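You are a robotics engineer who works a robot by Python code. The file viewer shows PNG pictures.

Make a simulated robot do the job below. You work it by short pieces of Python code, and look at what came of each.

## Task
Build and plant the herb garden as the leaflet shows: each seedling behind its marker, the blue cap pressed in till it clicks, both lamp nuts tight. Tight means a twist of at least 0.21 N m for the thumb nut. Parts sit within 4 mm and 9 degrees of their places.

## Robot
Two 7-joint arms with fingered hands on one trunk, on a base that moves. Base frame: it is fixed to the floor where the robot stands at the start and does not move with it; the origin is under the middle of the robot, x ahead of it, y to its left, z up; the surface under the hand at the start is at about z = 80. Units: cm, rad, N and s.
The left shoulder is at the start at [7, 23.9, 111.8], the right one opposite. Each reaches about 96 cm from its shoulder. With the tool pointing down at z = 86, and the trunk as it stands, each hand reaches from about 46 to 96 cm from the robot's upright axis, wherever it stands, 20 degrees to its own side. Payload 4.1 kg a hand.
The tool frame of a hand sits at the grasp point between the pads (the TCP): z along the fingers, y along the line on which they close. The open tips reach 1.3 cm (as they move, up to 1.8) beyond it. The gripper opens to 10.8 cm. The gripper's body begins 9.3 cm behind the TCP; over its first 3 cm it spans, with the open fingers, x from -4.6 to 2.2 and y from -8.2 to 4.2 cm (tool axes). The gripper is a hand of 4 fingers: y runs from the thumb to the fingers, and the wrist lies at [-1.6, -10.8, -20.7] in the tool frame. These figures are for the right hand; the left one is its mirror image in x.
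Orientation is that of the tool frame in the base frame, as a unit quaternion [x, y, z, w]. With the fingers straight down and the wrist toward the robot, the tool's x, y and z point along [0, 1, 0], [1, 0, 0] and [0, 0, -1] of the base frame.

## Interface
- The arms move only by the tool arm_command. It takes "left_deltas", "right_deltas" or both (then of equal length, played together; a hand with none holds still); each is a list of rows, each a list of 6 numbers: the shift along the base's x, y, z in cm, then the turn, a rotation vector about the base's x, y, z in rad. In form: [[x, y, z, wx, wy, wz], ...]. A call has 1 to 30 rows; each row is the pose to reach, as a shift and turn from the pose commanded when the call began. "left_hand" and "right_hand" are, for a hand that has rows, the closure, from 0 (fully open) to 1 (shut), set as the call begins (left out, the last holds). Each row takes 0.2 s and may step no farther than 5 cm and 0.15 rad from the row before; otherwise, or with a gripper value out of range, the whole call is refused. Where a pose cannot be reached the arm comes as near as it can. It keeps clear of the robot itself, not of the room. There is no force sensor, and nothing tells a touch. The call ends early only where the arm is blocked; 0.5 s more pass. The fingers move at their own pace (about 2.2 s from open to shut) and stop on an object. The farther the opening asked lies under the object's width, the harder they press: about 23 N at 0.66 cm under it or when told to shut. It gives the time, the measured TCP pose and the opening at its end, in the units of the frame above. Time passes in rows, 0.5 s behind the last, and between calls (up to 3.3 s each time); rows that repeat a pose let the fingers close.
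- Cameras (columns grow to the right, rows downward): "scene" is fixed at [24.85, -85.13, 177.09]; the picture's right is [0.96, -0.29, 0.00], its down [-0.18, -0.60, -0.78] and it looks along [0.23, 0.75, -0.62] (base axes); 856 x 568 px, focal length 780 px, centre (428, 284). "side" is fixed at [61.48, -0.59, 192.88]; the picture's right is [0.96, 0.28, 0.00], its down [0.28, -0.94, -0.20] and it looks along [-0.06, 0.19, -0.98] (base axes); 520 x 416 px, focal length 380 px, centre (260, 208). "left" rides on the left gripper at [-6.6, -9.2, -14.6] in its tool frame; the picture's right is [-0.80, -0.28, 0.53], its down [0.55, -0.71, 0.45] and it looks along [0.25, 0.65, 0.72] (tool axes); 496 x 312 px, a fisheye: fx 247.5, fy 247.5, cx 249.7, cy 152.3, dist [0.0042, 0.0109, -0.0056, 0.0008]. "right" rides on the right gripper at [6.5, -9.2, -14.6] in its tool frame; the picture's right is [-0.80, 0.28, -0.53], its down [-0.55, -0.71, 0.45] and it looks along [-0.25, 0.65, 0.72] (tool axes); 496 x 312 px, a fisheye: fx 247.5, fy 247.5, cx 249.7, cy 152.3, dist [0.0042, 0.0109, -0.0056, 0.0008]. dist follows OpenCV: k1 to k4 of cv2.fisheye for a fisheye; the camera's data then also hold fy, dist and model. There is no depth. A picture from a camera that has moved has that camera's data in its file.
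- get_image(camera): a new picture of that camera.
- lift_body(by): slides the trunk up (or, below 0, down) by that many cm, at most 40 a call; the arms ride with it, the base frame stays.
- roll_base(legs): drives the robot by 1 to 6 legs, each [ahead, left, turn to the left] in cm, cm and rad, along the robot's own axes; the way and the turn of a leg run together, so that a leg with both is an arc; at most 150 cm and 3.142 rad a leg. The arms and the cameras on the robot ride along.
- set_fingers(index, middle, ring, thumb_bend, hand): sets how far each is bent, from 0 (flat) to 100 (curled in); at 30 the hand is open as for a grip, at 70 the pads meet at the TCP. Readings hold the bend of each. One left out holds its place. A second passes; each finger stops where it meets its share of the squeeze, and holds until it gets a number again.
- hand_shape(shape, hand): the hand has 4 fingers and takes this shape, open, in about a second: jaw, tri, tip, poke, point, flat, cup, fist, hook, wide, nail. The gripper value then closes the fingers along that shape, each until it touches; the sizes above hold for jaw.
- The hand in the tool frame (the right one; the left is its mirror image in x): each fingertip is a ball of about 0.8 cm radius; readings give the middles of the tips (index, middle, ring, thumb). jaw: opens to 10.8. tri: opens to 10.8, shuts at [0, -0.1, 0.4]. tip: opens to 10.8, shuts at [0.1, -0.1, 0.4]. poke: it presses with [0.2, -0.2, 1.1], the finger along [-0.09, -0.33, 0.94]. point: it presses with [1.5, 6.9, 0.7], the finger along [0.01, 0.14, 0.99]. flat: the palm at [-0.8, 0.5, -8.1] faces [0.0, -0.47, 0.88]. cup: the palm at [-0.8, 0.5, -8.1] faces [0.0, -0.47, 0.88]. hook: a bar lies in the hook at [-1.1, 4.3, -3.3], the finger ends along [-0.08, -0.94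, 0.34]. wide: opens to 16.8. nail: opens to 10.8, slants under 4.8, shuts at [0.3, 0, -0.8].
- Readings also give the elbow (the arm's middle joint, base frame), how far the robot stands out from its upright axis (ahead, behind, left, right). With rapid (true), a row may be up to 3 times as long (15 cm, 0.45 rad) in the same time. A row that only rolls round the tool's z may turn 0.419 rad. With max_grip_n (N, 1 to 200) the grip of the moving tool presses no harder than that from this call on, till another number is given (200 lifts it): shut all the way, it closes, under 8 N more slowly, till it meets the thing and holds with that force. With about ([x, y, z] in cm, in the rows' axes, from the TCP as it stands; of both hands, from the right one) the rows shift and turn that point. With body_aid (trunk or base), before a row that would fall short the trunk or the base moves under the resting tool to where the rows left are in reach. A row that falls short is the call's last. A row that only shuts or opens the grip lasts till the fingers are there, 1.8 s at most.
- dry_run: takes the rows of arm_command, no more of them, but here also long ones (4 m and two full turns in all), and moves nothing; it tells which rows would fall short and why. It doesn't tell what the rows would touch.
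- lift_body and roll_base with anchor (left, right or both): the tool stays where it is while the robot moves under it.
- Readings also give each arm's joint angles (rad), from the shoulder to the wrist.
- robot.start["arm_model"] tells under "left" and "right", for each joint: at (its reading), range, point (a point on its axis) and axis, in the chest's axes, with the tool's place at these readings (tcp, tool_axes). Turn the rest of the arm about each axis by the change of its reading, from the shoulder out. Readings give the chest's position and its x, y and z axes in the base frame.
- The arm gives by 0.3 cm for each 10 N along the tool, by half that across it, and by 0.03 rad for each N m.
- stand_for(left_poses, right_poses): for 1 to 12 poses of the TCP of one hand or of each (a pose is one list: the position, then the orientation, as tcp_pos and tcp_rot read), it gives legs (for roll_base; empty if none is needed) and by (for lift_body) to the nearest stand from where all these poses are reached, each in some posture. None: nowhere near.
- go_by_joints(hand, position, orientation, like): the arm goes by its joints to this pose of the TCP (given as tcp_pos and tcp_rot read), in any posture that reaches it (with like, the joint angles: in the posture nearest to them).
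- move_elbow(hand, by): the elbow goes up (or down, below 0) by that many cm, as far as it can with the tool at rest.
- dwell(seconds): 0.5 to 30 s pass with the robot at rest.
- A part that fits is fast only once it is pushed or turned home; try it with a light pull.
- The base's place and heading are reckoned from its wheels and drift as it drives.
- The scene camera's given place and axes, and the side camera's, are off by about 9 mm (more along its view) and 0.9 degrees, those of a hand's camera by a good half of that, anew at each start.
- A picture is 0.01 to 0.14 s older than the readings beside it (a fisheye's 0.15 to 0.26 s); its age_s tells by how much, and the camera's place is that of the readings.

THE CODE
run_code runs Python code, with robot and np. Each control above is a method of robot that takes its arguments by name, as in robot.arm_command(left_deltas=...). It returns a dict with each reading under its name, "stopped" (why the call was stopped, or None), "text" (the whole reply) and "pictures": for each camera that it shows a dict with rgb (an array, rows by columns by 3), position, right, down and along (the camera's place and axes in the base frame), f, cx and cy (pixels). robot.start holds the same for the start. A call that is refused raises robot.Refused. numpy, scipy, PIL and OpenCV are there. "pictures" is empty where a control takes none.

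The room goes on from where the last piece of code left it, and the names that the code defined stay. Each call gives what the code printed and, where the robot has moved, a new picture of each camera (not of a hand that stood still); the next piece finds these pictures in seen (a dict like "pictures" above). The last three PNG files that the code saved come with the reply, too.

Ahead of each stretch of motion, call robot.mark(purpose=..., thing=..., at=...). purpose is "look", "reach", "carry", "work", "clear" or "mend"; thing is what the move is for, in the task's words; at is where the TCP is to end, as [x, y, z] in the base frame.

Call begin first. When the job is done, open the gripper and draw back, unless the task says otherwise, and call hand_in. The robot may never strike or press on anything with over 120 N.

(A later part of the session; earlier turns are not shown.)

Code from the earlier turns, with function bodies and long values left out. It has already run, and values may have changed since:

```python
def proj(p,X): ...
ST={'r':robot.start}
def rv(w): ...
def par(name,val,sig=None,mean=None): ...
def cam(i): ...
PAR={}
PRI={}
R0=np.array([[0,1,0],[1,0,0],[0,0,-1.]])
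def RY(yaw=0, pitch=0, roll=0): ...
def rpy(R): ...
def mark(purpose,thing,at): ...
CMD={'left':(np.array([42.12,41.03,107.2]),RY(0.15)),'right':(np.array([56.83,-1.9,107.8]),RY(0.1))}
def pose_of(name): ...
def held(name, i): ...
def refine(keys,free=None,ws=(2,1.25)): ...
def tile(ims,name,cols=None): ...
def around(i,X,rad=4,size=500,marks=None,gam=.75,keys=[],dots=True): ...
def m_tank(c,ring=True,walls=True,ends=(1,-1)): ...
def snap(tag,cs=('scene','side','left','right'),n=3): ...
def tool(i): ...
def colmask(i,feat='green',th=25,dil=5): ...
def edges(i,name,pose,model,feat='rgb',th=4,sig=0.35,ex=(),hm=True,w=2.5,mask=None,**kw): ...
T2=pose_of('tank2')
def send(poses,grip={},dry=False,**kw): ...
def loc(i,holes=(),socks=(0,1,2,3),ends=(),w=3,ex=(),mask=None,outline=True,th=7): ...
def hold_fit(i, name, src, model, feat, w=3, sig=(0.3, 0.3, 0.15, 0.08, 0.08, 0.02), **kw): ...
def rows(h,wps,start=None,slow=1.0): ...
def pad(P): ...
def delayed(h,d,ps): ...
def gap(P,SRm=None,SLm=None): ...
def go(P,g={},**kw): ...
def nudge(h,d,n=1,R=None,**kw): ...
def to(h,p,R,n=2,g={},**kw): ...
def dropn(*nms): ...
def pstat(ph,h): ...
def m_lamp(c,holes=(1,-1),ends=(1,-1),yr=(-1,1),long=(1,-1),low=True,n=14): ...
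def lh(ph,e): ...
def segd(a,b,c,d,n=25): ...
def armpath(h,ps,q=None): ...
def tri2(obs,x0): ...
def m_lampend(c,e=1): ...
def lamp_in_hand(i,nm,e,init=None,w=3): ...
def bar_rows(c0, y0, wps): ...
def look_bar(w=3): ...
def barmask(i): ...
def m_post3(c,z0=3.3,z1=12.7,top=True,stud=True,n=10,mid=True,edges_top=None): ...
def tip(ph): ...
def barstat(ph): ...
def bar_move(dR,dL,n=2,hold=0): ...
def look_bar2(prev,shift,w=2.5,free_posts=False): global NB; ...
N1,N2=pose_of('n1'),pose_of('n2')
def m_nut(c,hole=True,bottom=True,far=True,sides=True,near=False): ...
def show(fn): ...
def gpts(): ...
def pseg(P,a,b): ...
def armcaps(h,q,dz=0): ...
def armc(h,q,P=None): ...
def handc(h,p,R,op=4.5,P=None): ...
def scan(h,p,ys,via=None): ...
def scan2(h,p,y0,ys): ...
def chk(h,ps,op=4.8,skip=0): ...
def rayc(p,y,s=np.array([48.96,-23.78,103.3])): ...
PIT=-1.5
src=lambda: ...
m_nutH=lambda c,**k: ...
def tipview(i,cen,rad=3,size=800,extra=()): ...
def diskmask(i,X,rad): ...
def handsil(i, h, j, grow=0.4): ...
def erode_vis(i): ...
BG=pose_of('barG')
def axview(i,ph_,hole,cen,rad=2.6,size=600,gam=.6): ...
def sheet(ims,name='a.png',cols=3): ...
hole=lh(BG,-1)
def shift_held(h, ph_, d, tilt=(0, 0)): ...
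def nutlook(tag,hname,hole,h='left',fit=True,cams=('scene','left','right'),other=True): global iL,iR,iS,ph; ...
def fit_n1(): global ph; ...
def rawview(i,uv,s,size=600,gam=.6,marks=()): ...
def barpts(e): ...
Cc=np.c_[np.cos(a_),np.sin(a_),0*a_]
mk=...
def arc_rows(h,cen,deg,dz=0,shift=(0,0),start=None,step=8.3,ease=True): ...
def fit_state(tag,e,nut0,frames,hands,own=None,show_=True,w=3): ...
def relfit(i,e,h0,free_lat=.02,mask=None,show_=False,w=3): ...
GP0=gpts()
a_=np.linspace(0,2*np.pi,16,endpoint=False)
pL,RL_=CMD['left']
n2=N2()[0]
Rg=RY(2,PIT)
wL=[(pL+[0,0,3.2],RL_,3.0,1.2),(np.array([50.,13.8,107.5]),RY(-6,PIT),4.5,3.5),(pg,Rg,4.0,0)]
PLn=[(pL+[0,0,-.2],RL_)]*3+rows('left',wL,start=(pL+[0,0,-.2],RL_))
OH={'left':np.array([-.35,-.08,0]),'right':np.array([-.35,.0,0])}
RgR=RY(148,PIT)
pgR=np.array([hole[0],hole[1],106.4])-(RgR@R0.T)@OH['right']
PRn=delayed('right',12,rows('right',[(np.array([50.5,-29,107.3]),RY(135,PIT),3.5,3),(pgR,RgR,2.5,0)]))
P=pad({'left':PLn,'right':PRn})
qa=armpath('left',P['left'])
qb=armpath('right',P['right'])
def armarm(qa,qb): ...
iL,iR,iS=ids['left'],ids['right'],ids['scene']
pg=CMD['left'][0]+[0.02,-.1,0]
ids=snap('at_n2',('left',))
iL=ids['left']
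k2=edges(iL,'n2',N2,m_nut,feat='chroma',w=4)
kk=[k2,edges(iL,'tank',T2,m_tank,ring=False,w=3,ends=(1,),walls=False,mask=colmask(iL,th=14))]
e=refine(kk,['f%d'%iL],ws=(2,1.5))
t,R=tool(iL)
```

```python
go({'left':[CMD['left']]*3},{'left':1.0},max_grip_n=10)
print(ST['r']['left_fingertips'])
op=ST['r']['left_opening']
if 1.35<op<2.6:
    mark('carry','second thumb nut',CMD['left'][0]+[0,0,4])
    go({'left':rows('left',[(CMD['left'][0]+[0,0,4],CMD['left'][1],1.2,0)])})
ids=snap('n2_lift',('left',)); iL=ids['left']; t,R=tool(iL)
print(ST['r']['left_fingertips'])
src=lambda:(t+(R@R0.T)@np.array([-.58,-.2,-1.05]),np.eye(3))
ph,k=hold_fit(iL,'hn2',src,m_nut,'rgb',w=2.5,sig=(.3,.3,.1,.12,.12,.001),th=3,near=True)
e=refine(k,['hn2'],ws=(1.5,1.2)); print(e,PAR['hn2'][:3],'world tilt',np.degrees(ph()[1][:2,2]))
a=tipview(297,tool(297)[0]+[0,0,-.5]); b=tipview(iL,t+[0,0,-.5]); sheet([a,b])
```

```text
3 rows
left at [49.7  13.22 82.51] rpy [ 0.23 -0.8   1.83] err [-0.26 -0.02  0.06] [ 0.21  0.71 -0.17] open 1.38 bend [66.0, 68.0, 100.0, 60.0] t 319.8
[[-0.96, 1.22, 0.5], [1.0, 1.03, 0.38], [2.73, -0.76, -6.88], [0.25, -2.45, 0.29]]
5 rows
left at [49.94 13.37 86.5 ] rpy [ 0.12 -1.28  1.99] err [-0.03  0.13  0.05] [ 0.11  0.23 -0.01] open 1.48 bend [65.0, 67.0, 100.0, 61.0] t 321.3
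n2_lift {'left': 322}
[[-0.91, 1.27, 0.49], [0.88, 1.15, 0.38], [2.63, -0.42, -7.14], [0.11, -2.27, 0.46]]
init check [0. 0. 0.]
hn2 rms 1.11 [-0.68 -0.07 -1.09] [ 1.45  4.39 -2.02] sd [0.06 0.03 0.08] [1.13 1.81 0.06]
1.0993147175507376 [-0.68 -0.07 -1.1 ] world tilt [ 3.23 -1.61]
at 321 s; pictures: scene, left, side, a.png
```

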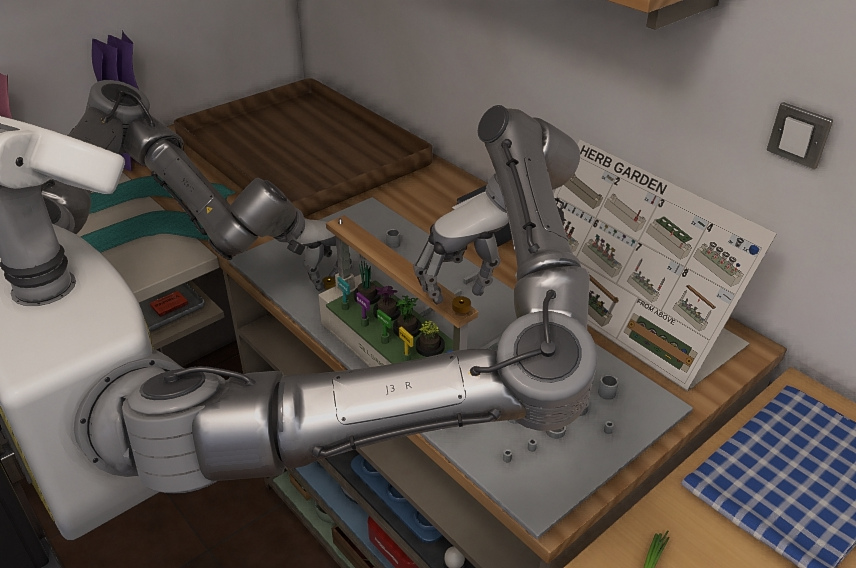

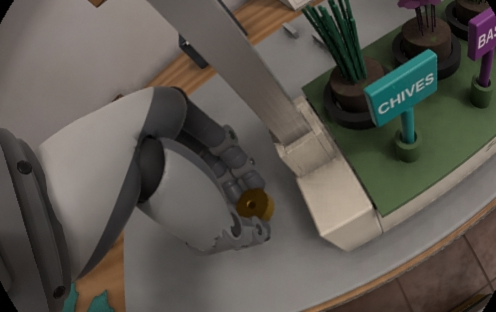

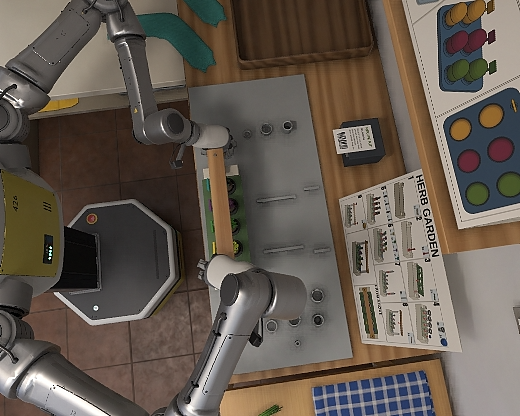

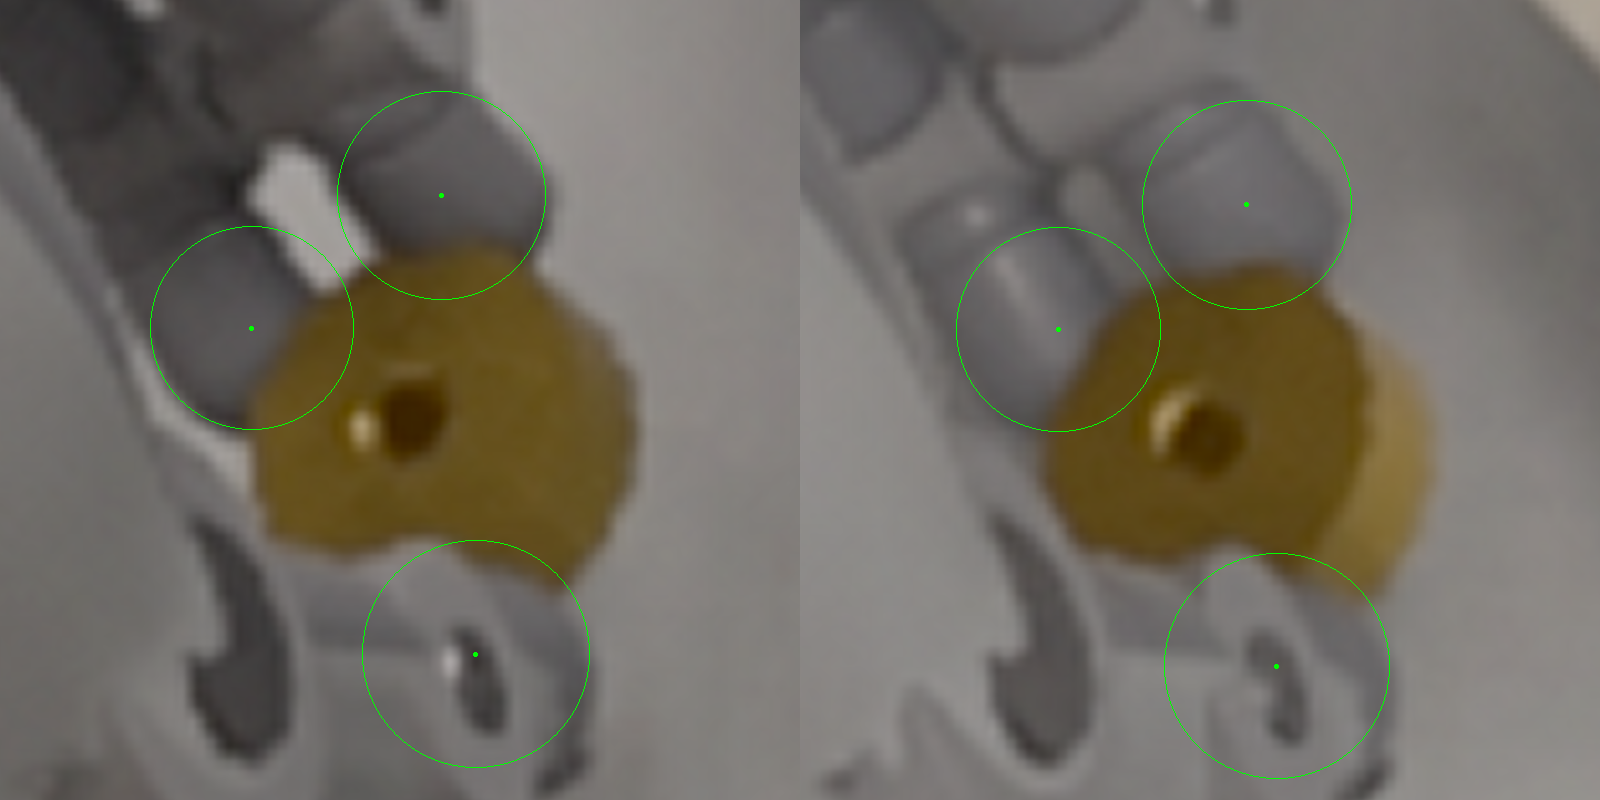

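```python
B_,N_=fit_state('317',-1,[48.95,-23.82,103.25],{'right':320,'scene':317},{'right':320},own='right',show_=False)
t,R=tool(320); print('tool',t,'cmd',CMD['right'][0],'in hand',(R@R0.T).T@(N_()[0]-t))
# nut size from this free-standing view as well
kn=[(320,'nut317'),(317,'nut317')]
old=PAR['ndim'].copy(); print(PRI['ndim'])
sheet([axview(i,N_,lh(B_,-1),hole+[0,0,.8],rad=3.) for i in (320,317)])
r_=relfit(320,-1,.7)
```

```text
loc 320 right rms 1.13 tool [ 48.45 -23.43 106.49] corr [-0.15  0.16 -0.01] sd [0.04 0.04 0.08]
rms 1.25 0.97 hole [ 49.   -23.86 102.56] hole-rest [ 0.05 -0.04  0.01] nut [ 48.99 -23.9  103.4 ] nut-hole [-0.01 -0.04  0.85] sd [0.01 0.02 0.02]
tool [ 48.34 -23.32 106.38] cmd [ 48.66 -23.63 106.41] in hand [-0.93  0.12 -2.96]
(array([1.38, 1.2 , 0.33]), array([0.2, 0.3, 0.1]))
320 rms 1.27 0.99 rel [-0.01 -0.01  0.85] tilt [0.73 0.84] sd [0.02 0.02 0.04] hole [ 49.01 -23.88 102.55]
at 321 s; pictures: a.png
```

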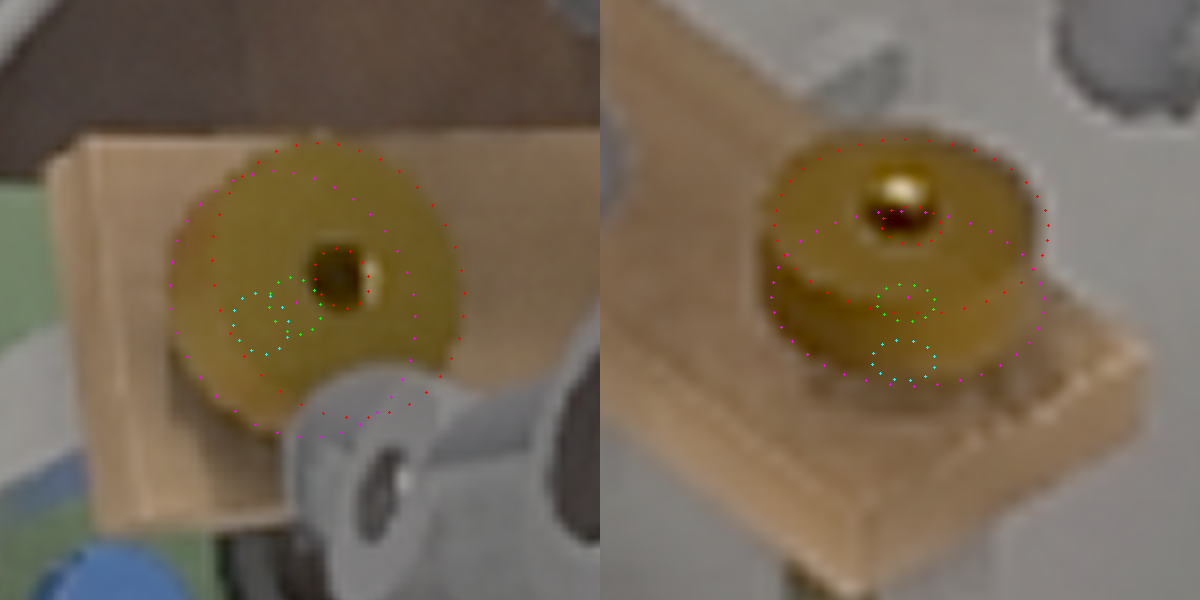

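```python
holeL=lh(BG,1); sL=holeL+[0,0,.82]
RgL=RY(28,-3.6,-1.7); oL=(RgL@R0.T)@np.array([-.66,-.14,-1.05])
pgL=sL+[0,0,.95]-oL; print(pgL)
pL=CMD['left'][0]
PLn=rows('left',[(np.array([pL[0],pL[1]+.2,107.0]),RY(8,-2.5,-1),4.5,2.2),(np.array([pgL[0],pgL[1]+.3,106.8]),RY(26,-3.6,-1.7),3,1.2),(pgL,RgL,2,0)])
pgR=CMD['right'][0]+[.3,-.18,0]; pgR[2]=104.3
PRn=delayed('right',3,rows('right',[(pgR+[0,0,1.4],CMD['right'][1],1,.3),(pgR,CMD['right'][1],1,0)]))
chk('left',PLn,1.9); chk('right',PRn,4.4); print(gap(pad({'left':PLn,'right':PRn})))
mark('carry','second thumb nut',pgL)
go({'left':PLn,'right':PRn})
ids=snap('n2_over'); iL,iR,iS=ids['left'],ids['right'],ids['scene']
tile([around(iL,sL+[0,0,.6],4,620),around(iS,sL+[0,0,.6],4,620),around(iR,hole+[0,0,1],4,620)],'a.png',3)
```

```text
[ 49.7    7.84 105.34]
left 12 rows; arm min [32.4 21.   9.6  6.7  1. ] hand [2.1, 2.1, 1.9, 2.7, 2.9, 3.2, 4.1, 3.6, 2.8, 2.4, 1.8, 1.0] q end [ 1.73  1.07 -1.41  2.4   1.22 -1.74  2.17]
right 6 rows; arm min [25.5 18.4 18.1 17.9  7.8] hand [1.2, 1.2, 1.2, 1.1, 0.9, 0.4] q end [ 1.41  0.96 -0.91  1.65  2.36 -1.82 -1.37]
[24.3 24.  23.7 23.6 23.6 24.  23.6 21.8 19.5 17.7 16.3 15.8]
12 rows
left at [ 49.65   7.92 105.17] rpy [-1.52 -3.68 27.84] err [-0.05  0.08 -0.17] [ 0.2   0.01 -0.15] open 1.41 bend [66.0, 67.0, 100.0, 61.0] t 324.2
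right at [ 49.04 -23.74 104.36] rpy [  0.04  -1.7  147.81] err [0.09 0.07 0.06] [ 0.07  0.19 -0.19] open 4.47 bend [53.0, 53.0, 95.0, 52.0] t 324.2
n2_over {'scene': 323, 'side': 324, 'left': 325, 'right': 326}
at 324 s; pictures: scene, right, left, side, a.png
```

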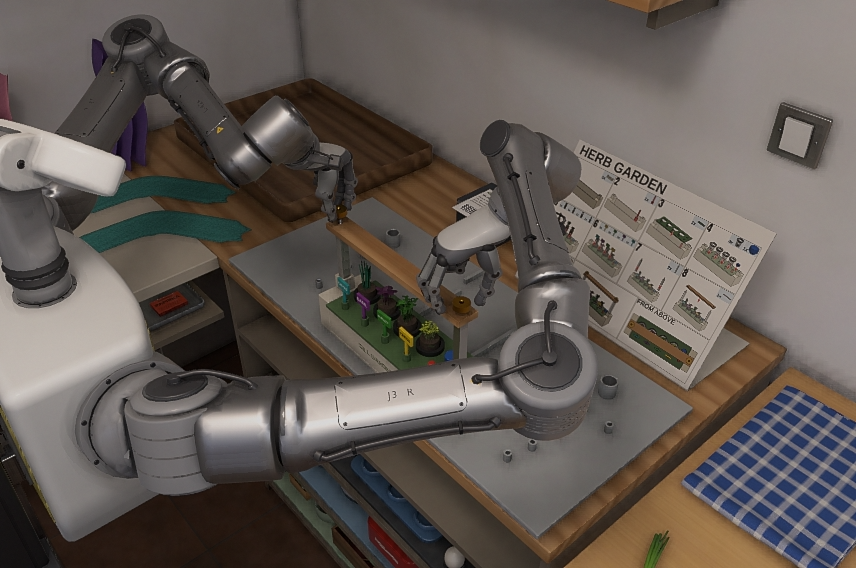

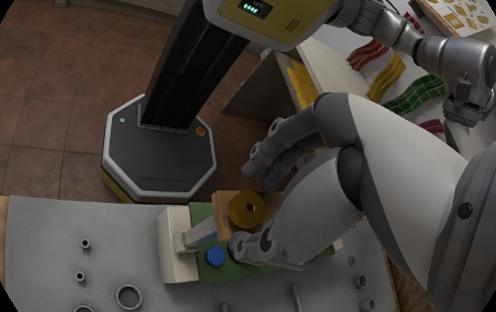

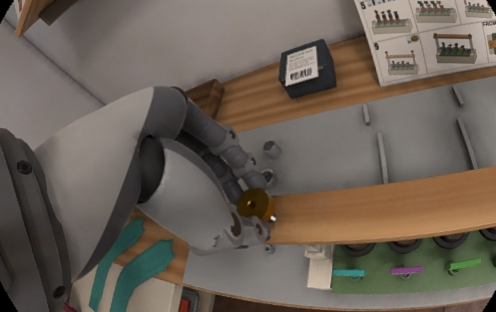

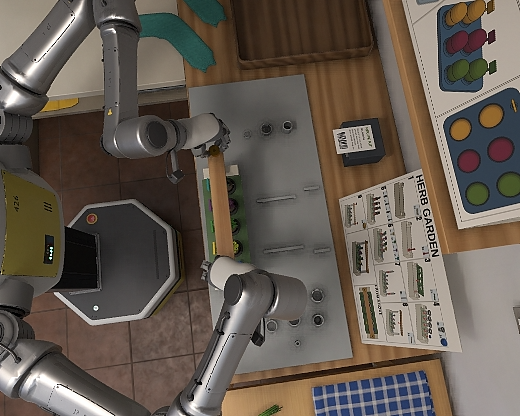

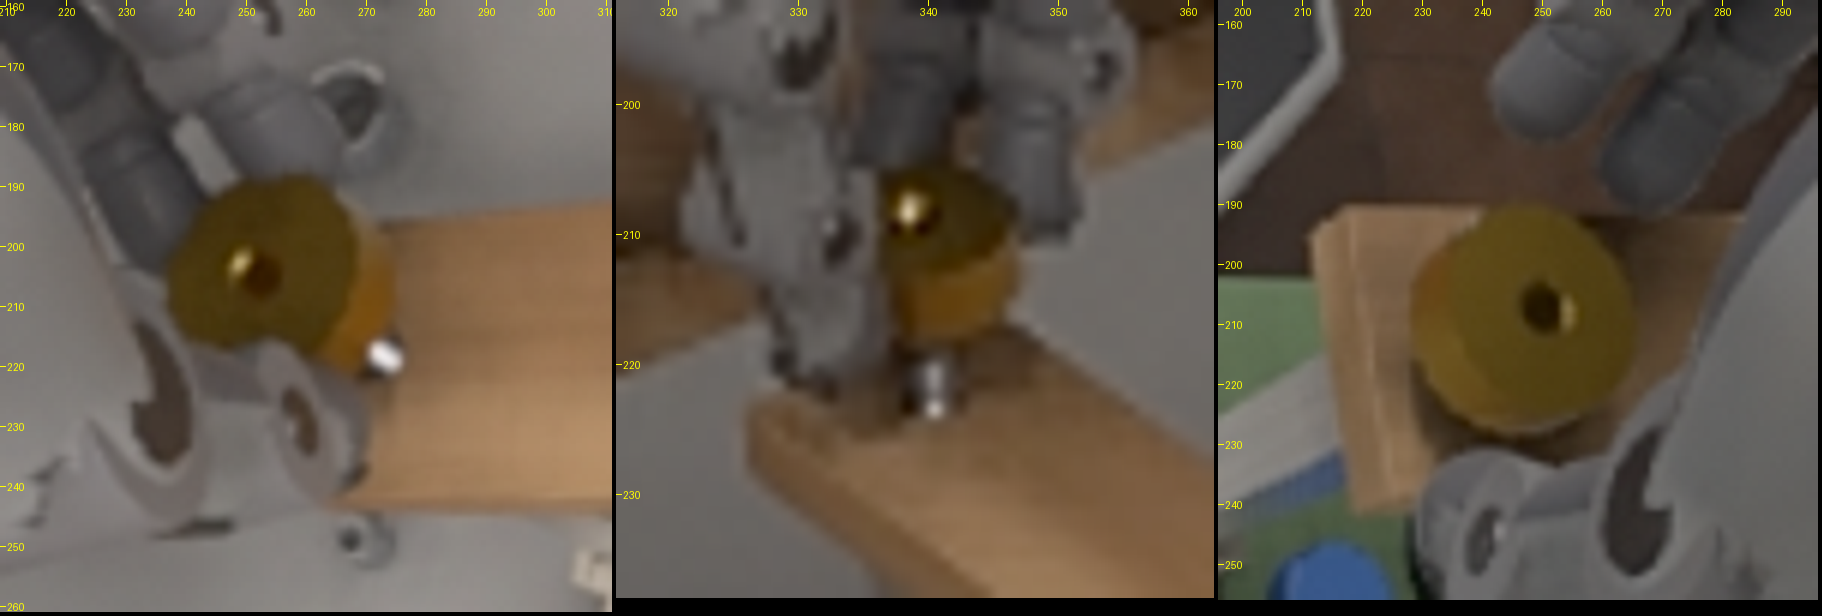

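```python
def fit_left(ids,z0,show_=True,w=2.5):
    global ph,BL_
    iL,iS,iD=ids['left'],ids['scene'],ids['side']; bn='bar%d'%iS; dropn(bn,'hn2')
    par(bn,PAR['bar317'].copy(),[.12,.12,.02,.001,.01,.006]); B=pose_of(bn); BL_=B
    tool(iL); nutc=holeL+[0,0,z0+.5]
    kl=loc(iL,socks=(),ends=(1,),mask=barmask(iL))
    kb=[edges(iL,bn,B,m_lamp,w=3,th=3,holes=(),ends=(),mask=diskmask(iL,nutc,1.8),n=40)]
    for i in (iS,iD):
        m=handsil(i,'left',iL,.1)|handsil(i,'right',ids['right'],.3)|diskmask(i,nutc,1.7)|diskmask(i,hole+[0,0,1.2],1.8)
        kb.append(edges(i,bn,B,m_lamp,w=2,th=3,holes=(),sig=.4,mask=m,n=30,low=(i==iS)))
    e1=refine(kb+kl,[bn,'f%d'%iL],ws=(2,1.5,1.2))
    PRI['hn2']=(np.r_[-.66,-.16,-1.05,PAR['hn2'][3:]],np.array([.1,.1,.1,.05,.05,.001]))
    ph=held('hn2',iL)
    kn=[edges(iL,'hn2',ph,m_nut,feat='rgb',w=2,th=3,near=True),edges(iS,'hn2',ph,m_nut,feat='rgb',w=w,th=3,near=True,hole=False,sig=.4,mask=handsil(iS,'left',iL,-.2)*0)]
    e2=refine(kn+kb+kl,['hn2',bn,'f%d'%iL],ws=(1.5,1.2,1.0)); hl=lh(B,1)
    print('rms %.2f %.2f'%(e1,e2),'tool',tool(iL)[0],'in hand',PAR['hn2'][:3],'hole',hl,'nut-hole',ph()[0]-hl,'tilt',np.degrees(ph()[1][:2,2]))
    if show_: sheet([axview(i,ph,hl,hl+[0,0,z0*.7+.3],rad=3.) for i in(iL,iS,iD)])
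    return hl
hl=fit_left(ids,1.7)
```

```text
loc 325 left rms 0.61 tool [ 49.86   8.03 105.38] corr [0.15 0.17 0.14] sd [0.04 0.04 0.09]
rms 0.61 0.76 tool [ 49.81   8.04 105.4 ] in hand [-0.61 -0.1  -1.2 ] hole [ 49.26   7.4  102.47] nut-hole [0.15 0.28 1.69] tilt [-1.19  0.81]
at 324 s; pictures: a.png
```

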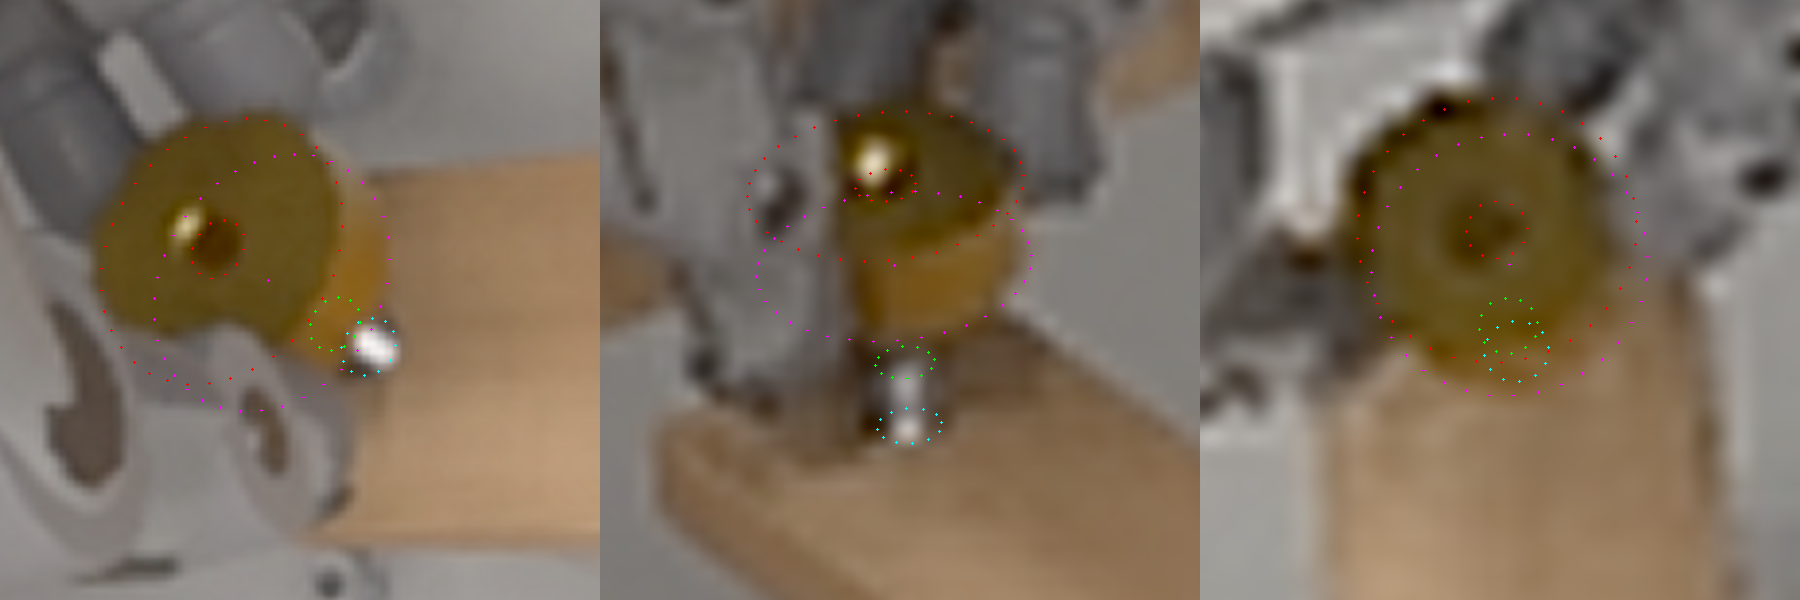

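```python
def barpts2(B,e,ln=6):
    t,R=B(); L,W,T,D,r=PAR['ldim']; s=np.linspace(0,1,14)[:,None]; o=[]
    for z in (0,):
        for a,b in (((-W,e*L,z),(W,e*L,z)),((-W,e*L,z),(-W,e*(L-ln),z)),((W,e*L,z),(W,e*(L-ln),z))): o.append(np.array(a)+(np.array(b)-a)*s)
    return t+np.vstack(o)@R.T
def nutpts(N):
    t,R=N(); a=np.linspace(0,2*np.pi,24,endpoint=False); C=np.c_[np.cos(a),np.sin(a),0*a]; r,H,rh=PAR['ndim']
    return np.vstack([t+(C*r+[0,0,H])@R.T,t+(C[::2]*rh+[0,0,H])@R.T])
iD=ids['side']
m2=[(barpts2(BL_,1),(255,255,0)),(hl+Cc*.34,(0,255,255)),(hl+Cc*.29+[0,0,.82],(0,255,0))]
uvD=proj(cam(iD),hl+[0,0,1]); uvS=proj(cam(iS),hl+[0,0,1])
sheet([rawview(318,uvD,15,marks=m2),rawview(iD,uvD,15,marks=m2+[(nutpts(ph),(255,0,0))]),rawview(iL,(265,212),32,marks=m2+[(nutpts(ph),(255,0,0))]),
       rawview(317,uvS,18,marks=m2),rawview(iS,uvS,18,marks=m2+[(nutpts(ph),(255,0,0))]),rawview(iD,uvD,15)])
```

```text
at 324 s; pictures: a.png
```

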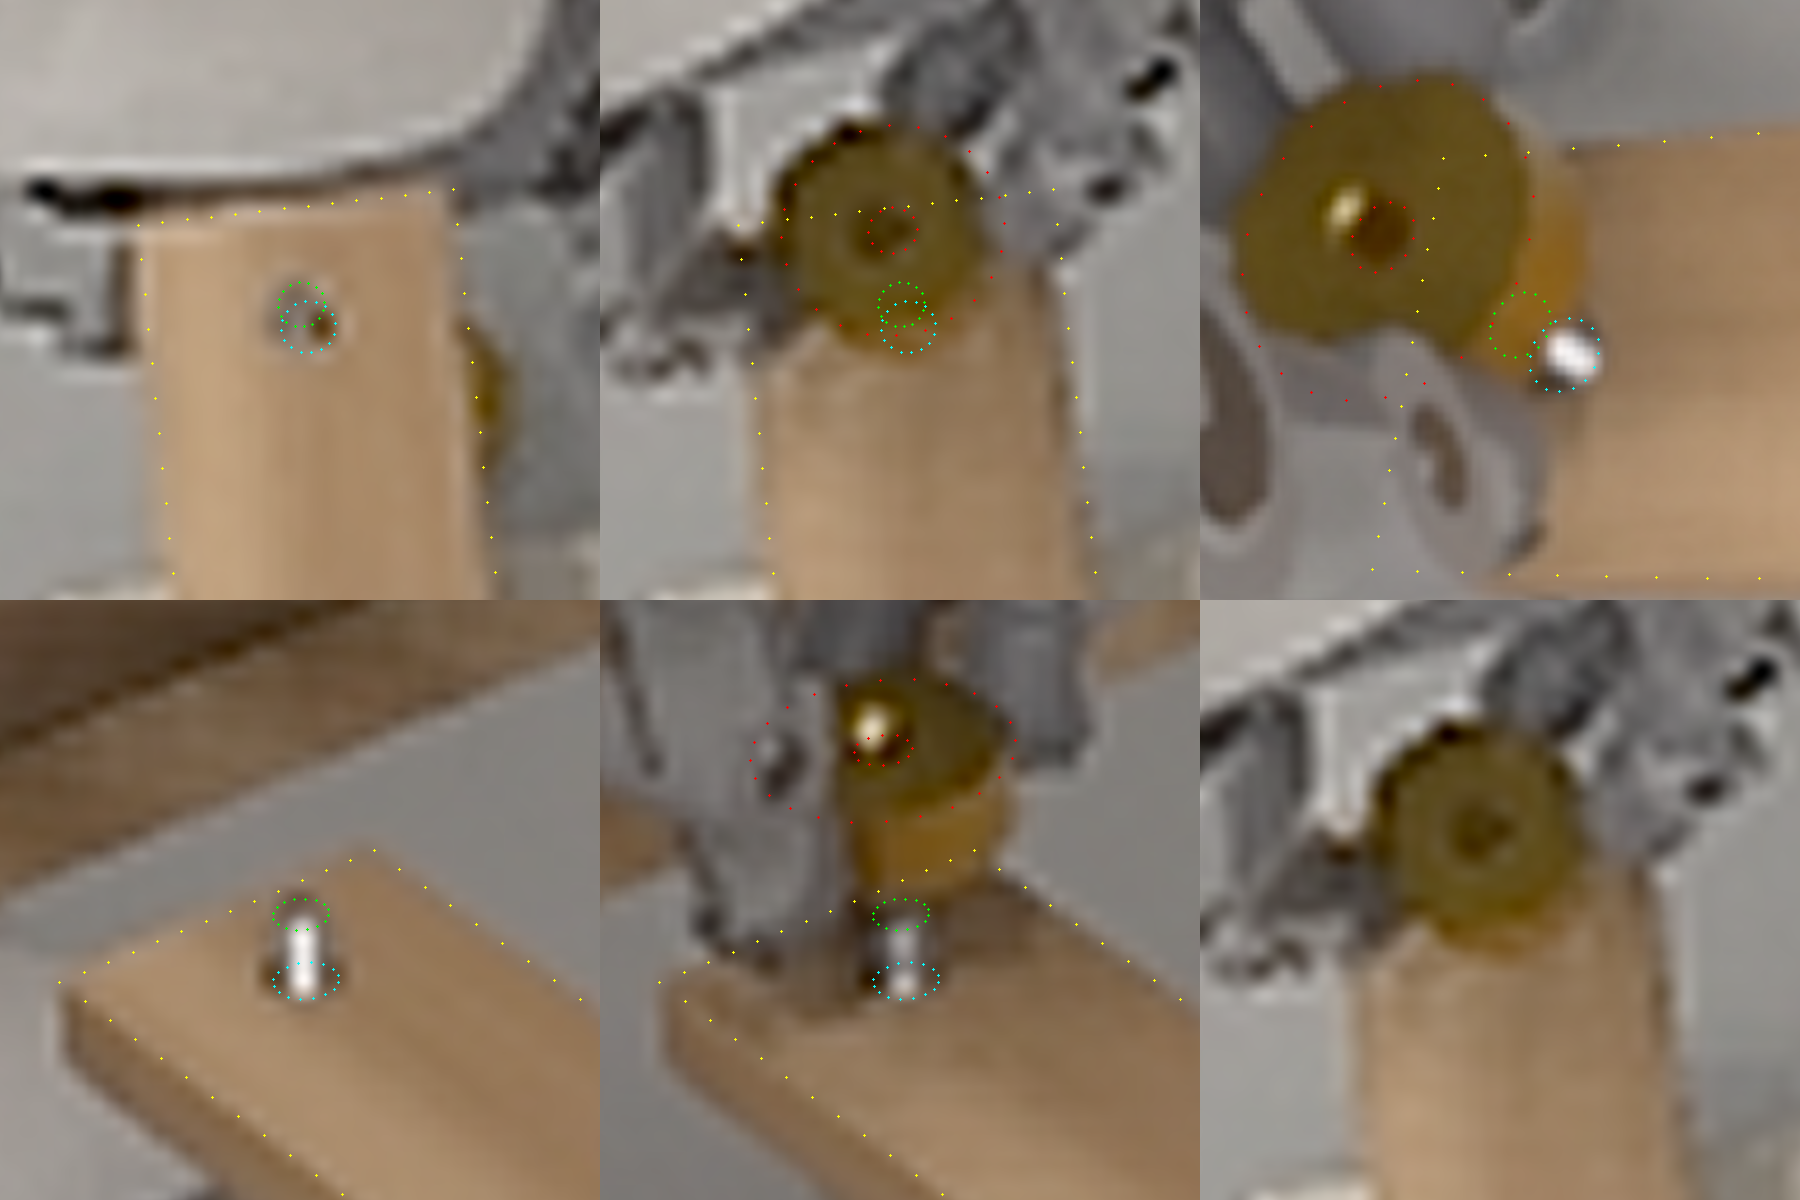

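```python
mark('carry','second thumb nut',CMD['left'][0]+[-.08,-.2,-.72])
nudge('left',[-.08,-.2,-.72],3)
ids=snap('n2_close'); iL,iR,iS,iD=ids['left'],ids['right'],ids['scene'],ids['side']
hl=fit_left(ids,1.05,show_=False)
m2=[(barpts2(BL_,1),(255,255,0)),(hl+Cc*.34,(0,255,255)),(hl+Cc*.29+[0,0,.82],(0,255,0)),(nutpts(ph),(255,0,0))]
sheet([rawview(iD,uvD,15,marks=m2),rawview(iL,(265,212),32,marks=m2),rawview(iS,uvS,18,marks=m2)])
```

```text
left at [ 49.65   7.69 104.53] rpy [-1.33 -3.5  27.72] err [ 0.03  0.05 -0.09] [ 0.27  0.26 -0.26] open 1.41 bend [66.0, 67.0, 100.0, 61.0] t 325.3
n2_close {'scene': 327, 'side': 328, 'left': 329, 'right': 330}
loc 329 left rms 0.61 tool [ 49.78   7.81 104.63] corr [0.09 0.17 0.1 ] sd [0.04 0.04 0.08]
rms 0.61 0.65 tool [ 49.71   7.84 104.64] in hand [-0.63 -0.14 -1.13] hole [ 49.28   7.41 102.48] nut-hole [0.02 0.02 0.99] tilt [-2.66  1.11]
at 325 s; pictures: scene, left, side, a.png
```

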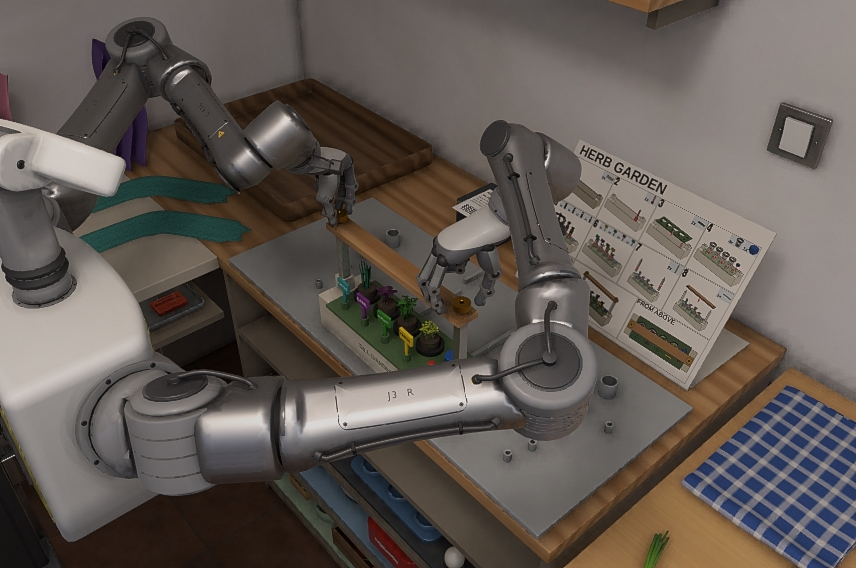

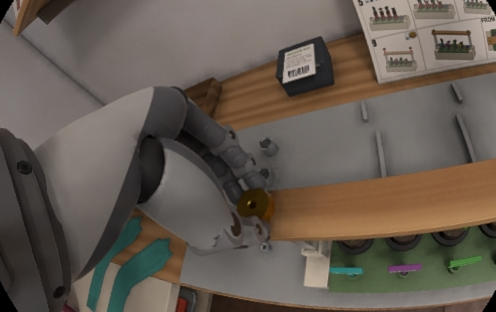

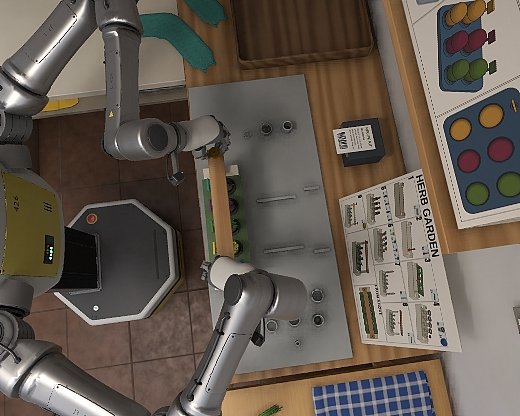

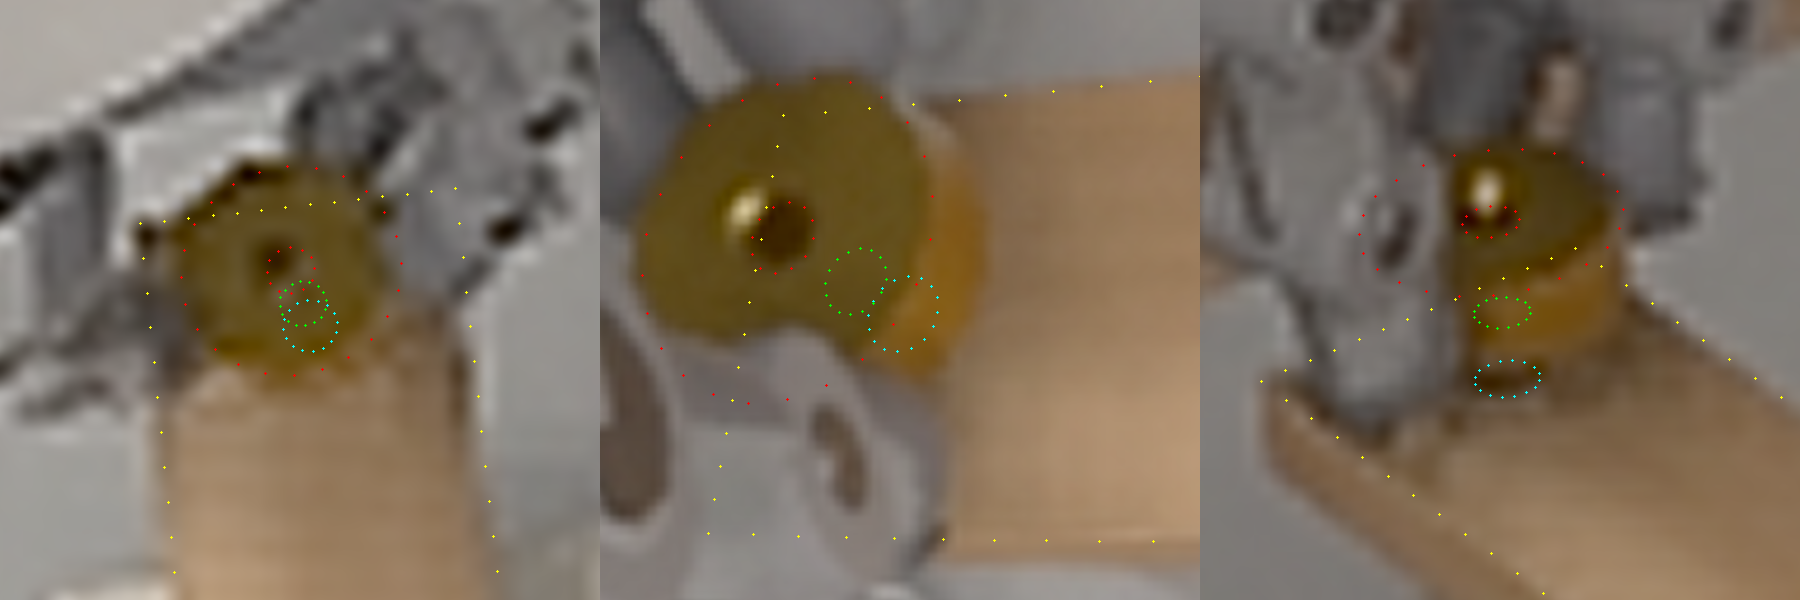

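```python
tl=np.radians([-1.6,.7]); Q=rv(np.cross([tl[0],tl[1],1.],[0,0,1.]))
p,R=CMD['left']; o=ph()[0]-tool(iL)[0]
pn=p+o+np.array([0,0,-.55])-Q@o; Rn=Q@R
mark('carry','second thumb nut',pn)
to('left',pn,Rn,4)
print(ST['r']['left_fingertips'])
ids=snap('n2_on'); iL,iR,iS,iD=ids['left'],ids['right'],ids['scene'],ids['side']
hl=fit_left(ids,.8,show_=False)
m2=[(barpts2(BL_,1),(255,255,0)),(hl+Cc*.34,(0,255,255)),(hl+Cc*.29+[0,0,.82],(0,255,0)),(nutpts(ph),(255,0,0))]
sheet([rawview(iD,uvD,15,marks=m2),rawview(iL,(265,212),32,marks=m2),rawview(iS,uvS,18,marks=m2)])
r_=relfit(iR,-1,.8); t,R=tool(iR); print('right: nut in hand',(R@R0.T).T@(r_[1]()[0]-t),ST['r']['right_fingertips'])
```

```text
left at [ 49.62   7.65 104.27] rpy [-0.34 -2.54 28.2 ] err [-0.04  0.03  0.2 ] [ 0.   -0.03  0.27] open 1.41 bend [65.0, 67.0, 100.0, 61.0] t 326.6
[[-0.98, 1.27, 0.45], [1.03, 1.21, 0.41], [2.63, -0.42, -7.14], [0.11, -2.27, 0.46]]
n2_on {'scene': 331, 'side': 332, 'left': 333, 'right': 334}
loc 333 left rms 0.73 tool [ 49.79   7.77 104.31] corr [0.09 0.08 0.03] sd [0.03 0.04 0.09]
rms 0.67 0.72 tool [ 49.74   7.79 104.3 ] in hand [-0.6  -0.17 -1.02] hole [ 49.28   7.4  102.49] nut-hole [ 0.06 -0.03  0.77] tilt [-1.18  1.26]
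334 rms 1.87 1.12 rel [-0.   -0.02  0.82] tilt [2.65 1.4 ] sd [0.02 0.02 0.03] hole [ 49.28 -24.06 102.55]
right: nut in hand [-0.41  0.13 -0.99] [[1.0, 2.98, 0.52], [-0.77, 3.01, 0.51], [-2.66, -0.73, -5.96], [-0.26, -3.01, 0.2]]
at 327 s; pictures: scene, side, a.png
```

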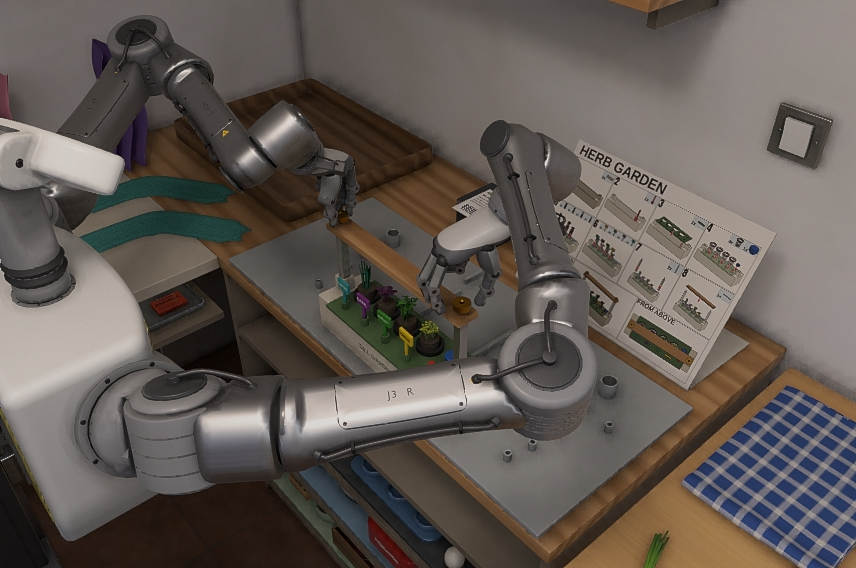

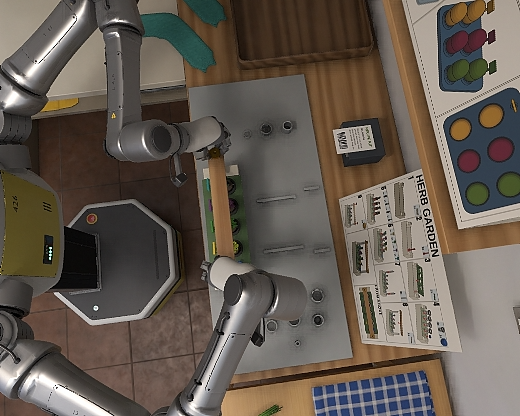

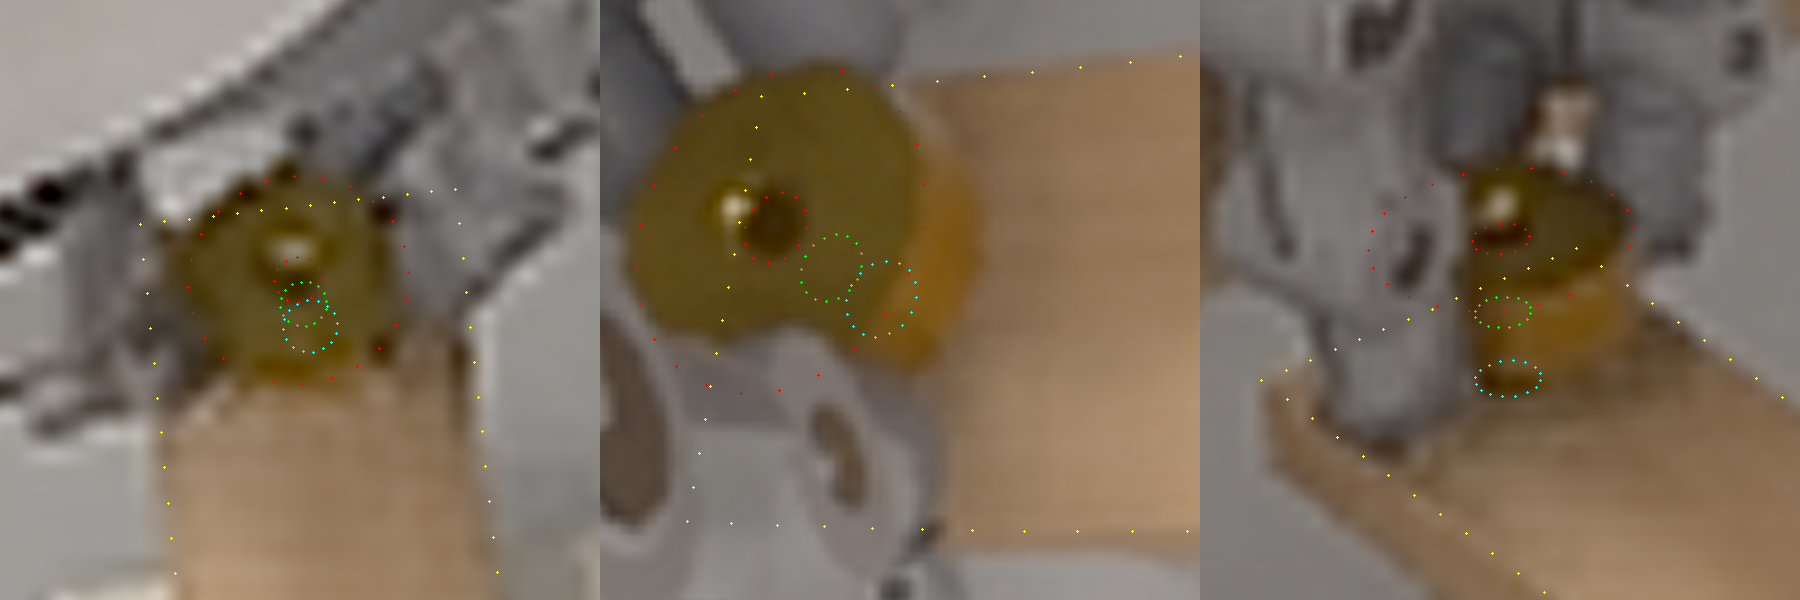

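```python
OH={'left':np.array([-.55,-.14,-.5]),'right':np.array([-.45,.1,-.5])}
def cen_of(h): p,R=CMD[h]; return p+(R@R0.T)@OH[h]
print(cen_of('left'),cen_of('right'))
Pl=arc_rows('left',cen_of('left'),-178,dz=-.03)
p,R=CMD['right']; Pr=arc_rows('right',cen_of('right'),-178,dz=-.03,start=(p+[0,0,-.25],R))
P={'left':[CMD['left']]*5+Pl,'right':[CMD['right']]*4+[(p+[0,0,-.25],R)]+Pr}
print(gap(P)); chk('left',P['left'],1.9); chk('right',P['right'],1.9)
qa=armpath('left',P['left']); qb=armpath('right',P['right']); print([float(armarm(a,b)) for a,b in zip(qa,qb)][::3])
print(send(P,dry=True)['text'][:100])
```

```text
[ 49.26   7.25 103.54] [ 49.27 -24.13 103.79]
[14.9 14.9 14.9 14.9 15.  15.7 17.2 18.9 20.8 22.6 22.6 21.9 21.5 21.  20.5 20.3 20.3 20.6 21.  21.5 21.9 22.6 22.1 20.2 18.3 16.7 15.3 14.6]
left 28 rows; arm min [26.9 20.4 17.  17.5  8.8] hand [0.0, 0.0, 0.0, 0.0, 0.0, 0.1, 0.2, 0.2, 0.1, -0.1, -0.2, -0.3, -0.3, -0.3, -0.3, -0.1, -0.0, 0.1, 0.1, -0.0, -0.2, -0.3, -0.4, -0.4, -0.3, -0.2, -0.1, 0.0] q end [ 1.52  0.92 -1.06  1.61  2.42 -1.75 -1.43]
right 28 rows; arm min [25.4 18.2 16.2 16.7  7.3] hand [-0.2, -0.2, -0.2, -0.2, -0.3, -0.3, -0.2, -0.3, -0.3, -0.2, -0.2, -0.3, -0.3, -0.3, -0.4, -0.5, -0.4, -0.5, -0.6, -0.6, -0.6, -0.7, -0.6, -0.6, -0.6, -0.6, -0.5, -0.5] q end [ 1.6   1.1  -1.3   2.4   1.22 -1.82  2.11]
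[22.5, 22.5, 24.6, 27.9, 30.0, 30.8, 30.3, 28.4, 25.4, 22.0]
every row is in reach
left fingertips at the last pose, as now bent (base frame): [[40.1, 25.7, 103.
at 327 s; pictures: scene, side
```

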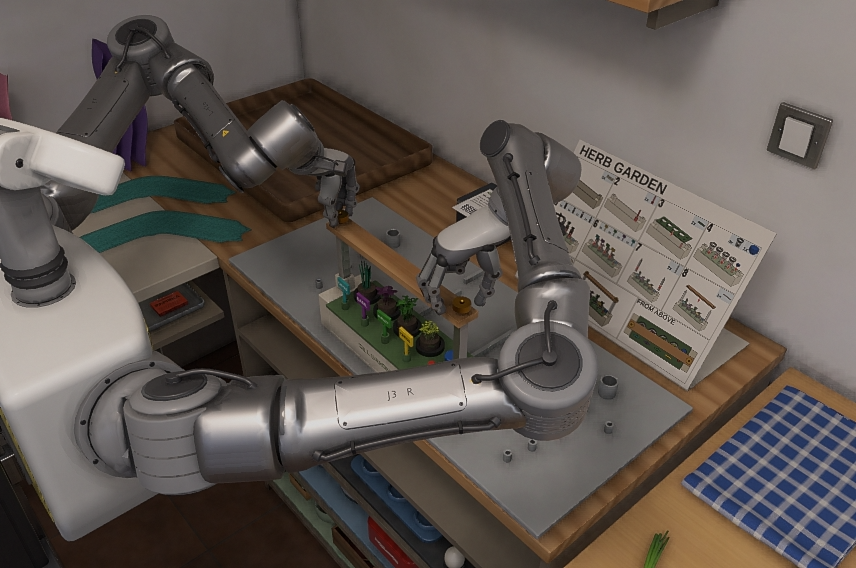

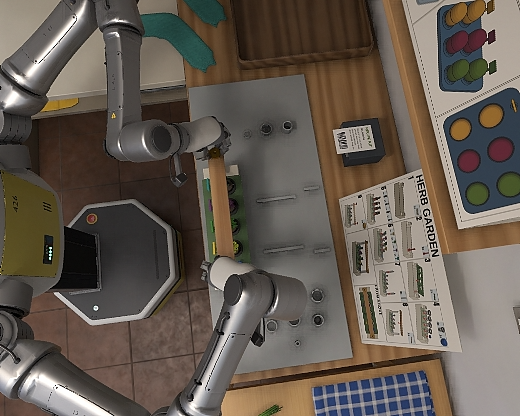

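```python
HOLE={'right':np.array([48.98,-23.85,102.55]),'left':np.array([49.28,7.40,102.49])}
EP={'right':[[-30,0,90,148],[0,.02,.07,.29],[0,-.02,-.12,-.28]],'left':[[-150,-65,28],[.2,.13,-.02],[-.25,-.12,-.15]]}
TILT={'right':(PIT,0.),'left':(-2.4,-.3)}
def npose(h,yaw,z,tilt=None):
    y_,en,eu=EP[h]; pt,rl=TILT[h] if tilt is None else tilt; R=RY(yaw,pt,rl)
    c=HOLE[h][:2]+[np.interp(yaw,y_,en),np.interp(yaw,y_,eu)]; o=(R@R0.T)@OH[h]
    return np.r_[c-o[:2],z],R
def sweep(h,y0,y1,z0,z1,step=8.3):
    n=int(np.ceil(abs(y1-y0)/step))+1; v=np.ones(n); v[0]=v[-1]=.5; s=np.cumsum(v)/v.sum()
    return [npose(h,y0+(y1-y0)*a,z0+(z1-z0)*a) for a in s]
for h in CMD: print(h,CMD[h][0],rpy(CMD[h][1]),npose(h,rpy(CMD[h][1])[2],0)[0])
zl=CMD['left'][0][2]; zr=CMD['right'][0][2]-.25
P={'left':[CMD['left']]*5+sweep('left',28,-150,zl,zl-.03),'right':[CMD['right']]*4+[npose('right',148,zr)]+sweep('right',148,-30,zr,zr-.03)}
mark('work','both thumb nuts',P['right'][-1][0])
go(P,{'right':1.0},max_grip_n=10)
print(ST['r']['left_fingertips'],ST['r']['right_fingertips'])
ids=snap('stroke1'); iL,iR,iS,iD=ids['left'],ids['right'],ids['scene'],ids['side']
mkL=[(barpts2(BG,1),(255,255,0)),(holeL+Cc*.34,(0,255,255)),(holeL+Cc*.29+[0,0,.82],(0,255,0))]
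sheet([rawview(iL,(255,203),45),rawview(iS,uvS,20,marks=mkL),rawview(iD,uvD,15,marks=mkL),rawview(iR,(245,203),45),rawview(iS,(461,310),20,marks=mk),rawview(iD,proj(cam(iD),hole),15,marks=mk)])
```

```text
left [ 49.66   7.62 104.07] [-0.33 -2.51 27.93] [49.66  7.62  0.  ]
right [ 48.96 -23.81 104.3 ] [ -0.   -1.5 148. ] [ 48.95 -23.81   0.  ]
28 rows
left at [ 49.12   6.83 104.21] rpy [  -0.35   -2.28 -149.78] err [0.03 0.07 0.17] [ 0.1  -0.08  0.22] open 1.46 bend [66.0, 68.0, 100.0, 61.0] t 333.5
right at [ 49.39 -23.86 104.14] rpy [  0.17  -1.7  -30.  ] err [0.09 0.29 0.12] [ 0.05 -0.25  0.  ] open 1.93 bend [63.0, 65.0, 100.0, 61.0] t 333.5
[[-0.98, 1.24, 0.41], [0.91, 1.13, 0.45], [2.63, -0.42, -7.14], [0.11, -2.27, 0.46]] [[0.96, 1.76, 0.39], [-0.91, 1.52, 0.44], [-2.71, -0.45, -7.14], [-0.05, -1.97, 0.25]]
stroke1 {'scene': 335, 'side': 336, 'left': 337, 'right': 338}
at 334 s; pictures: scene, right, left, side, a.png
```

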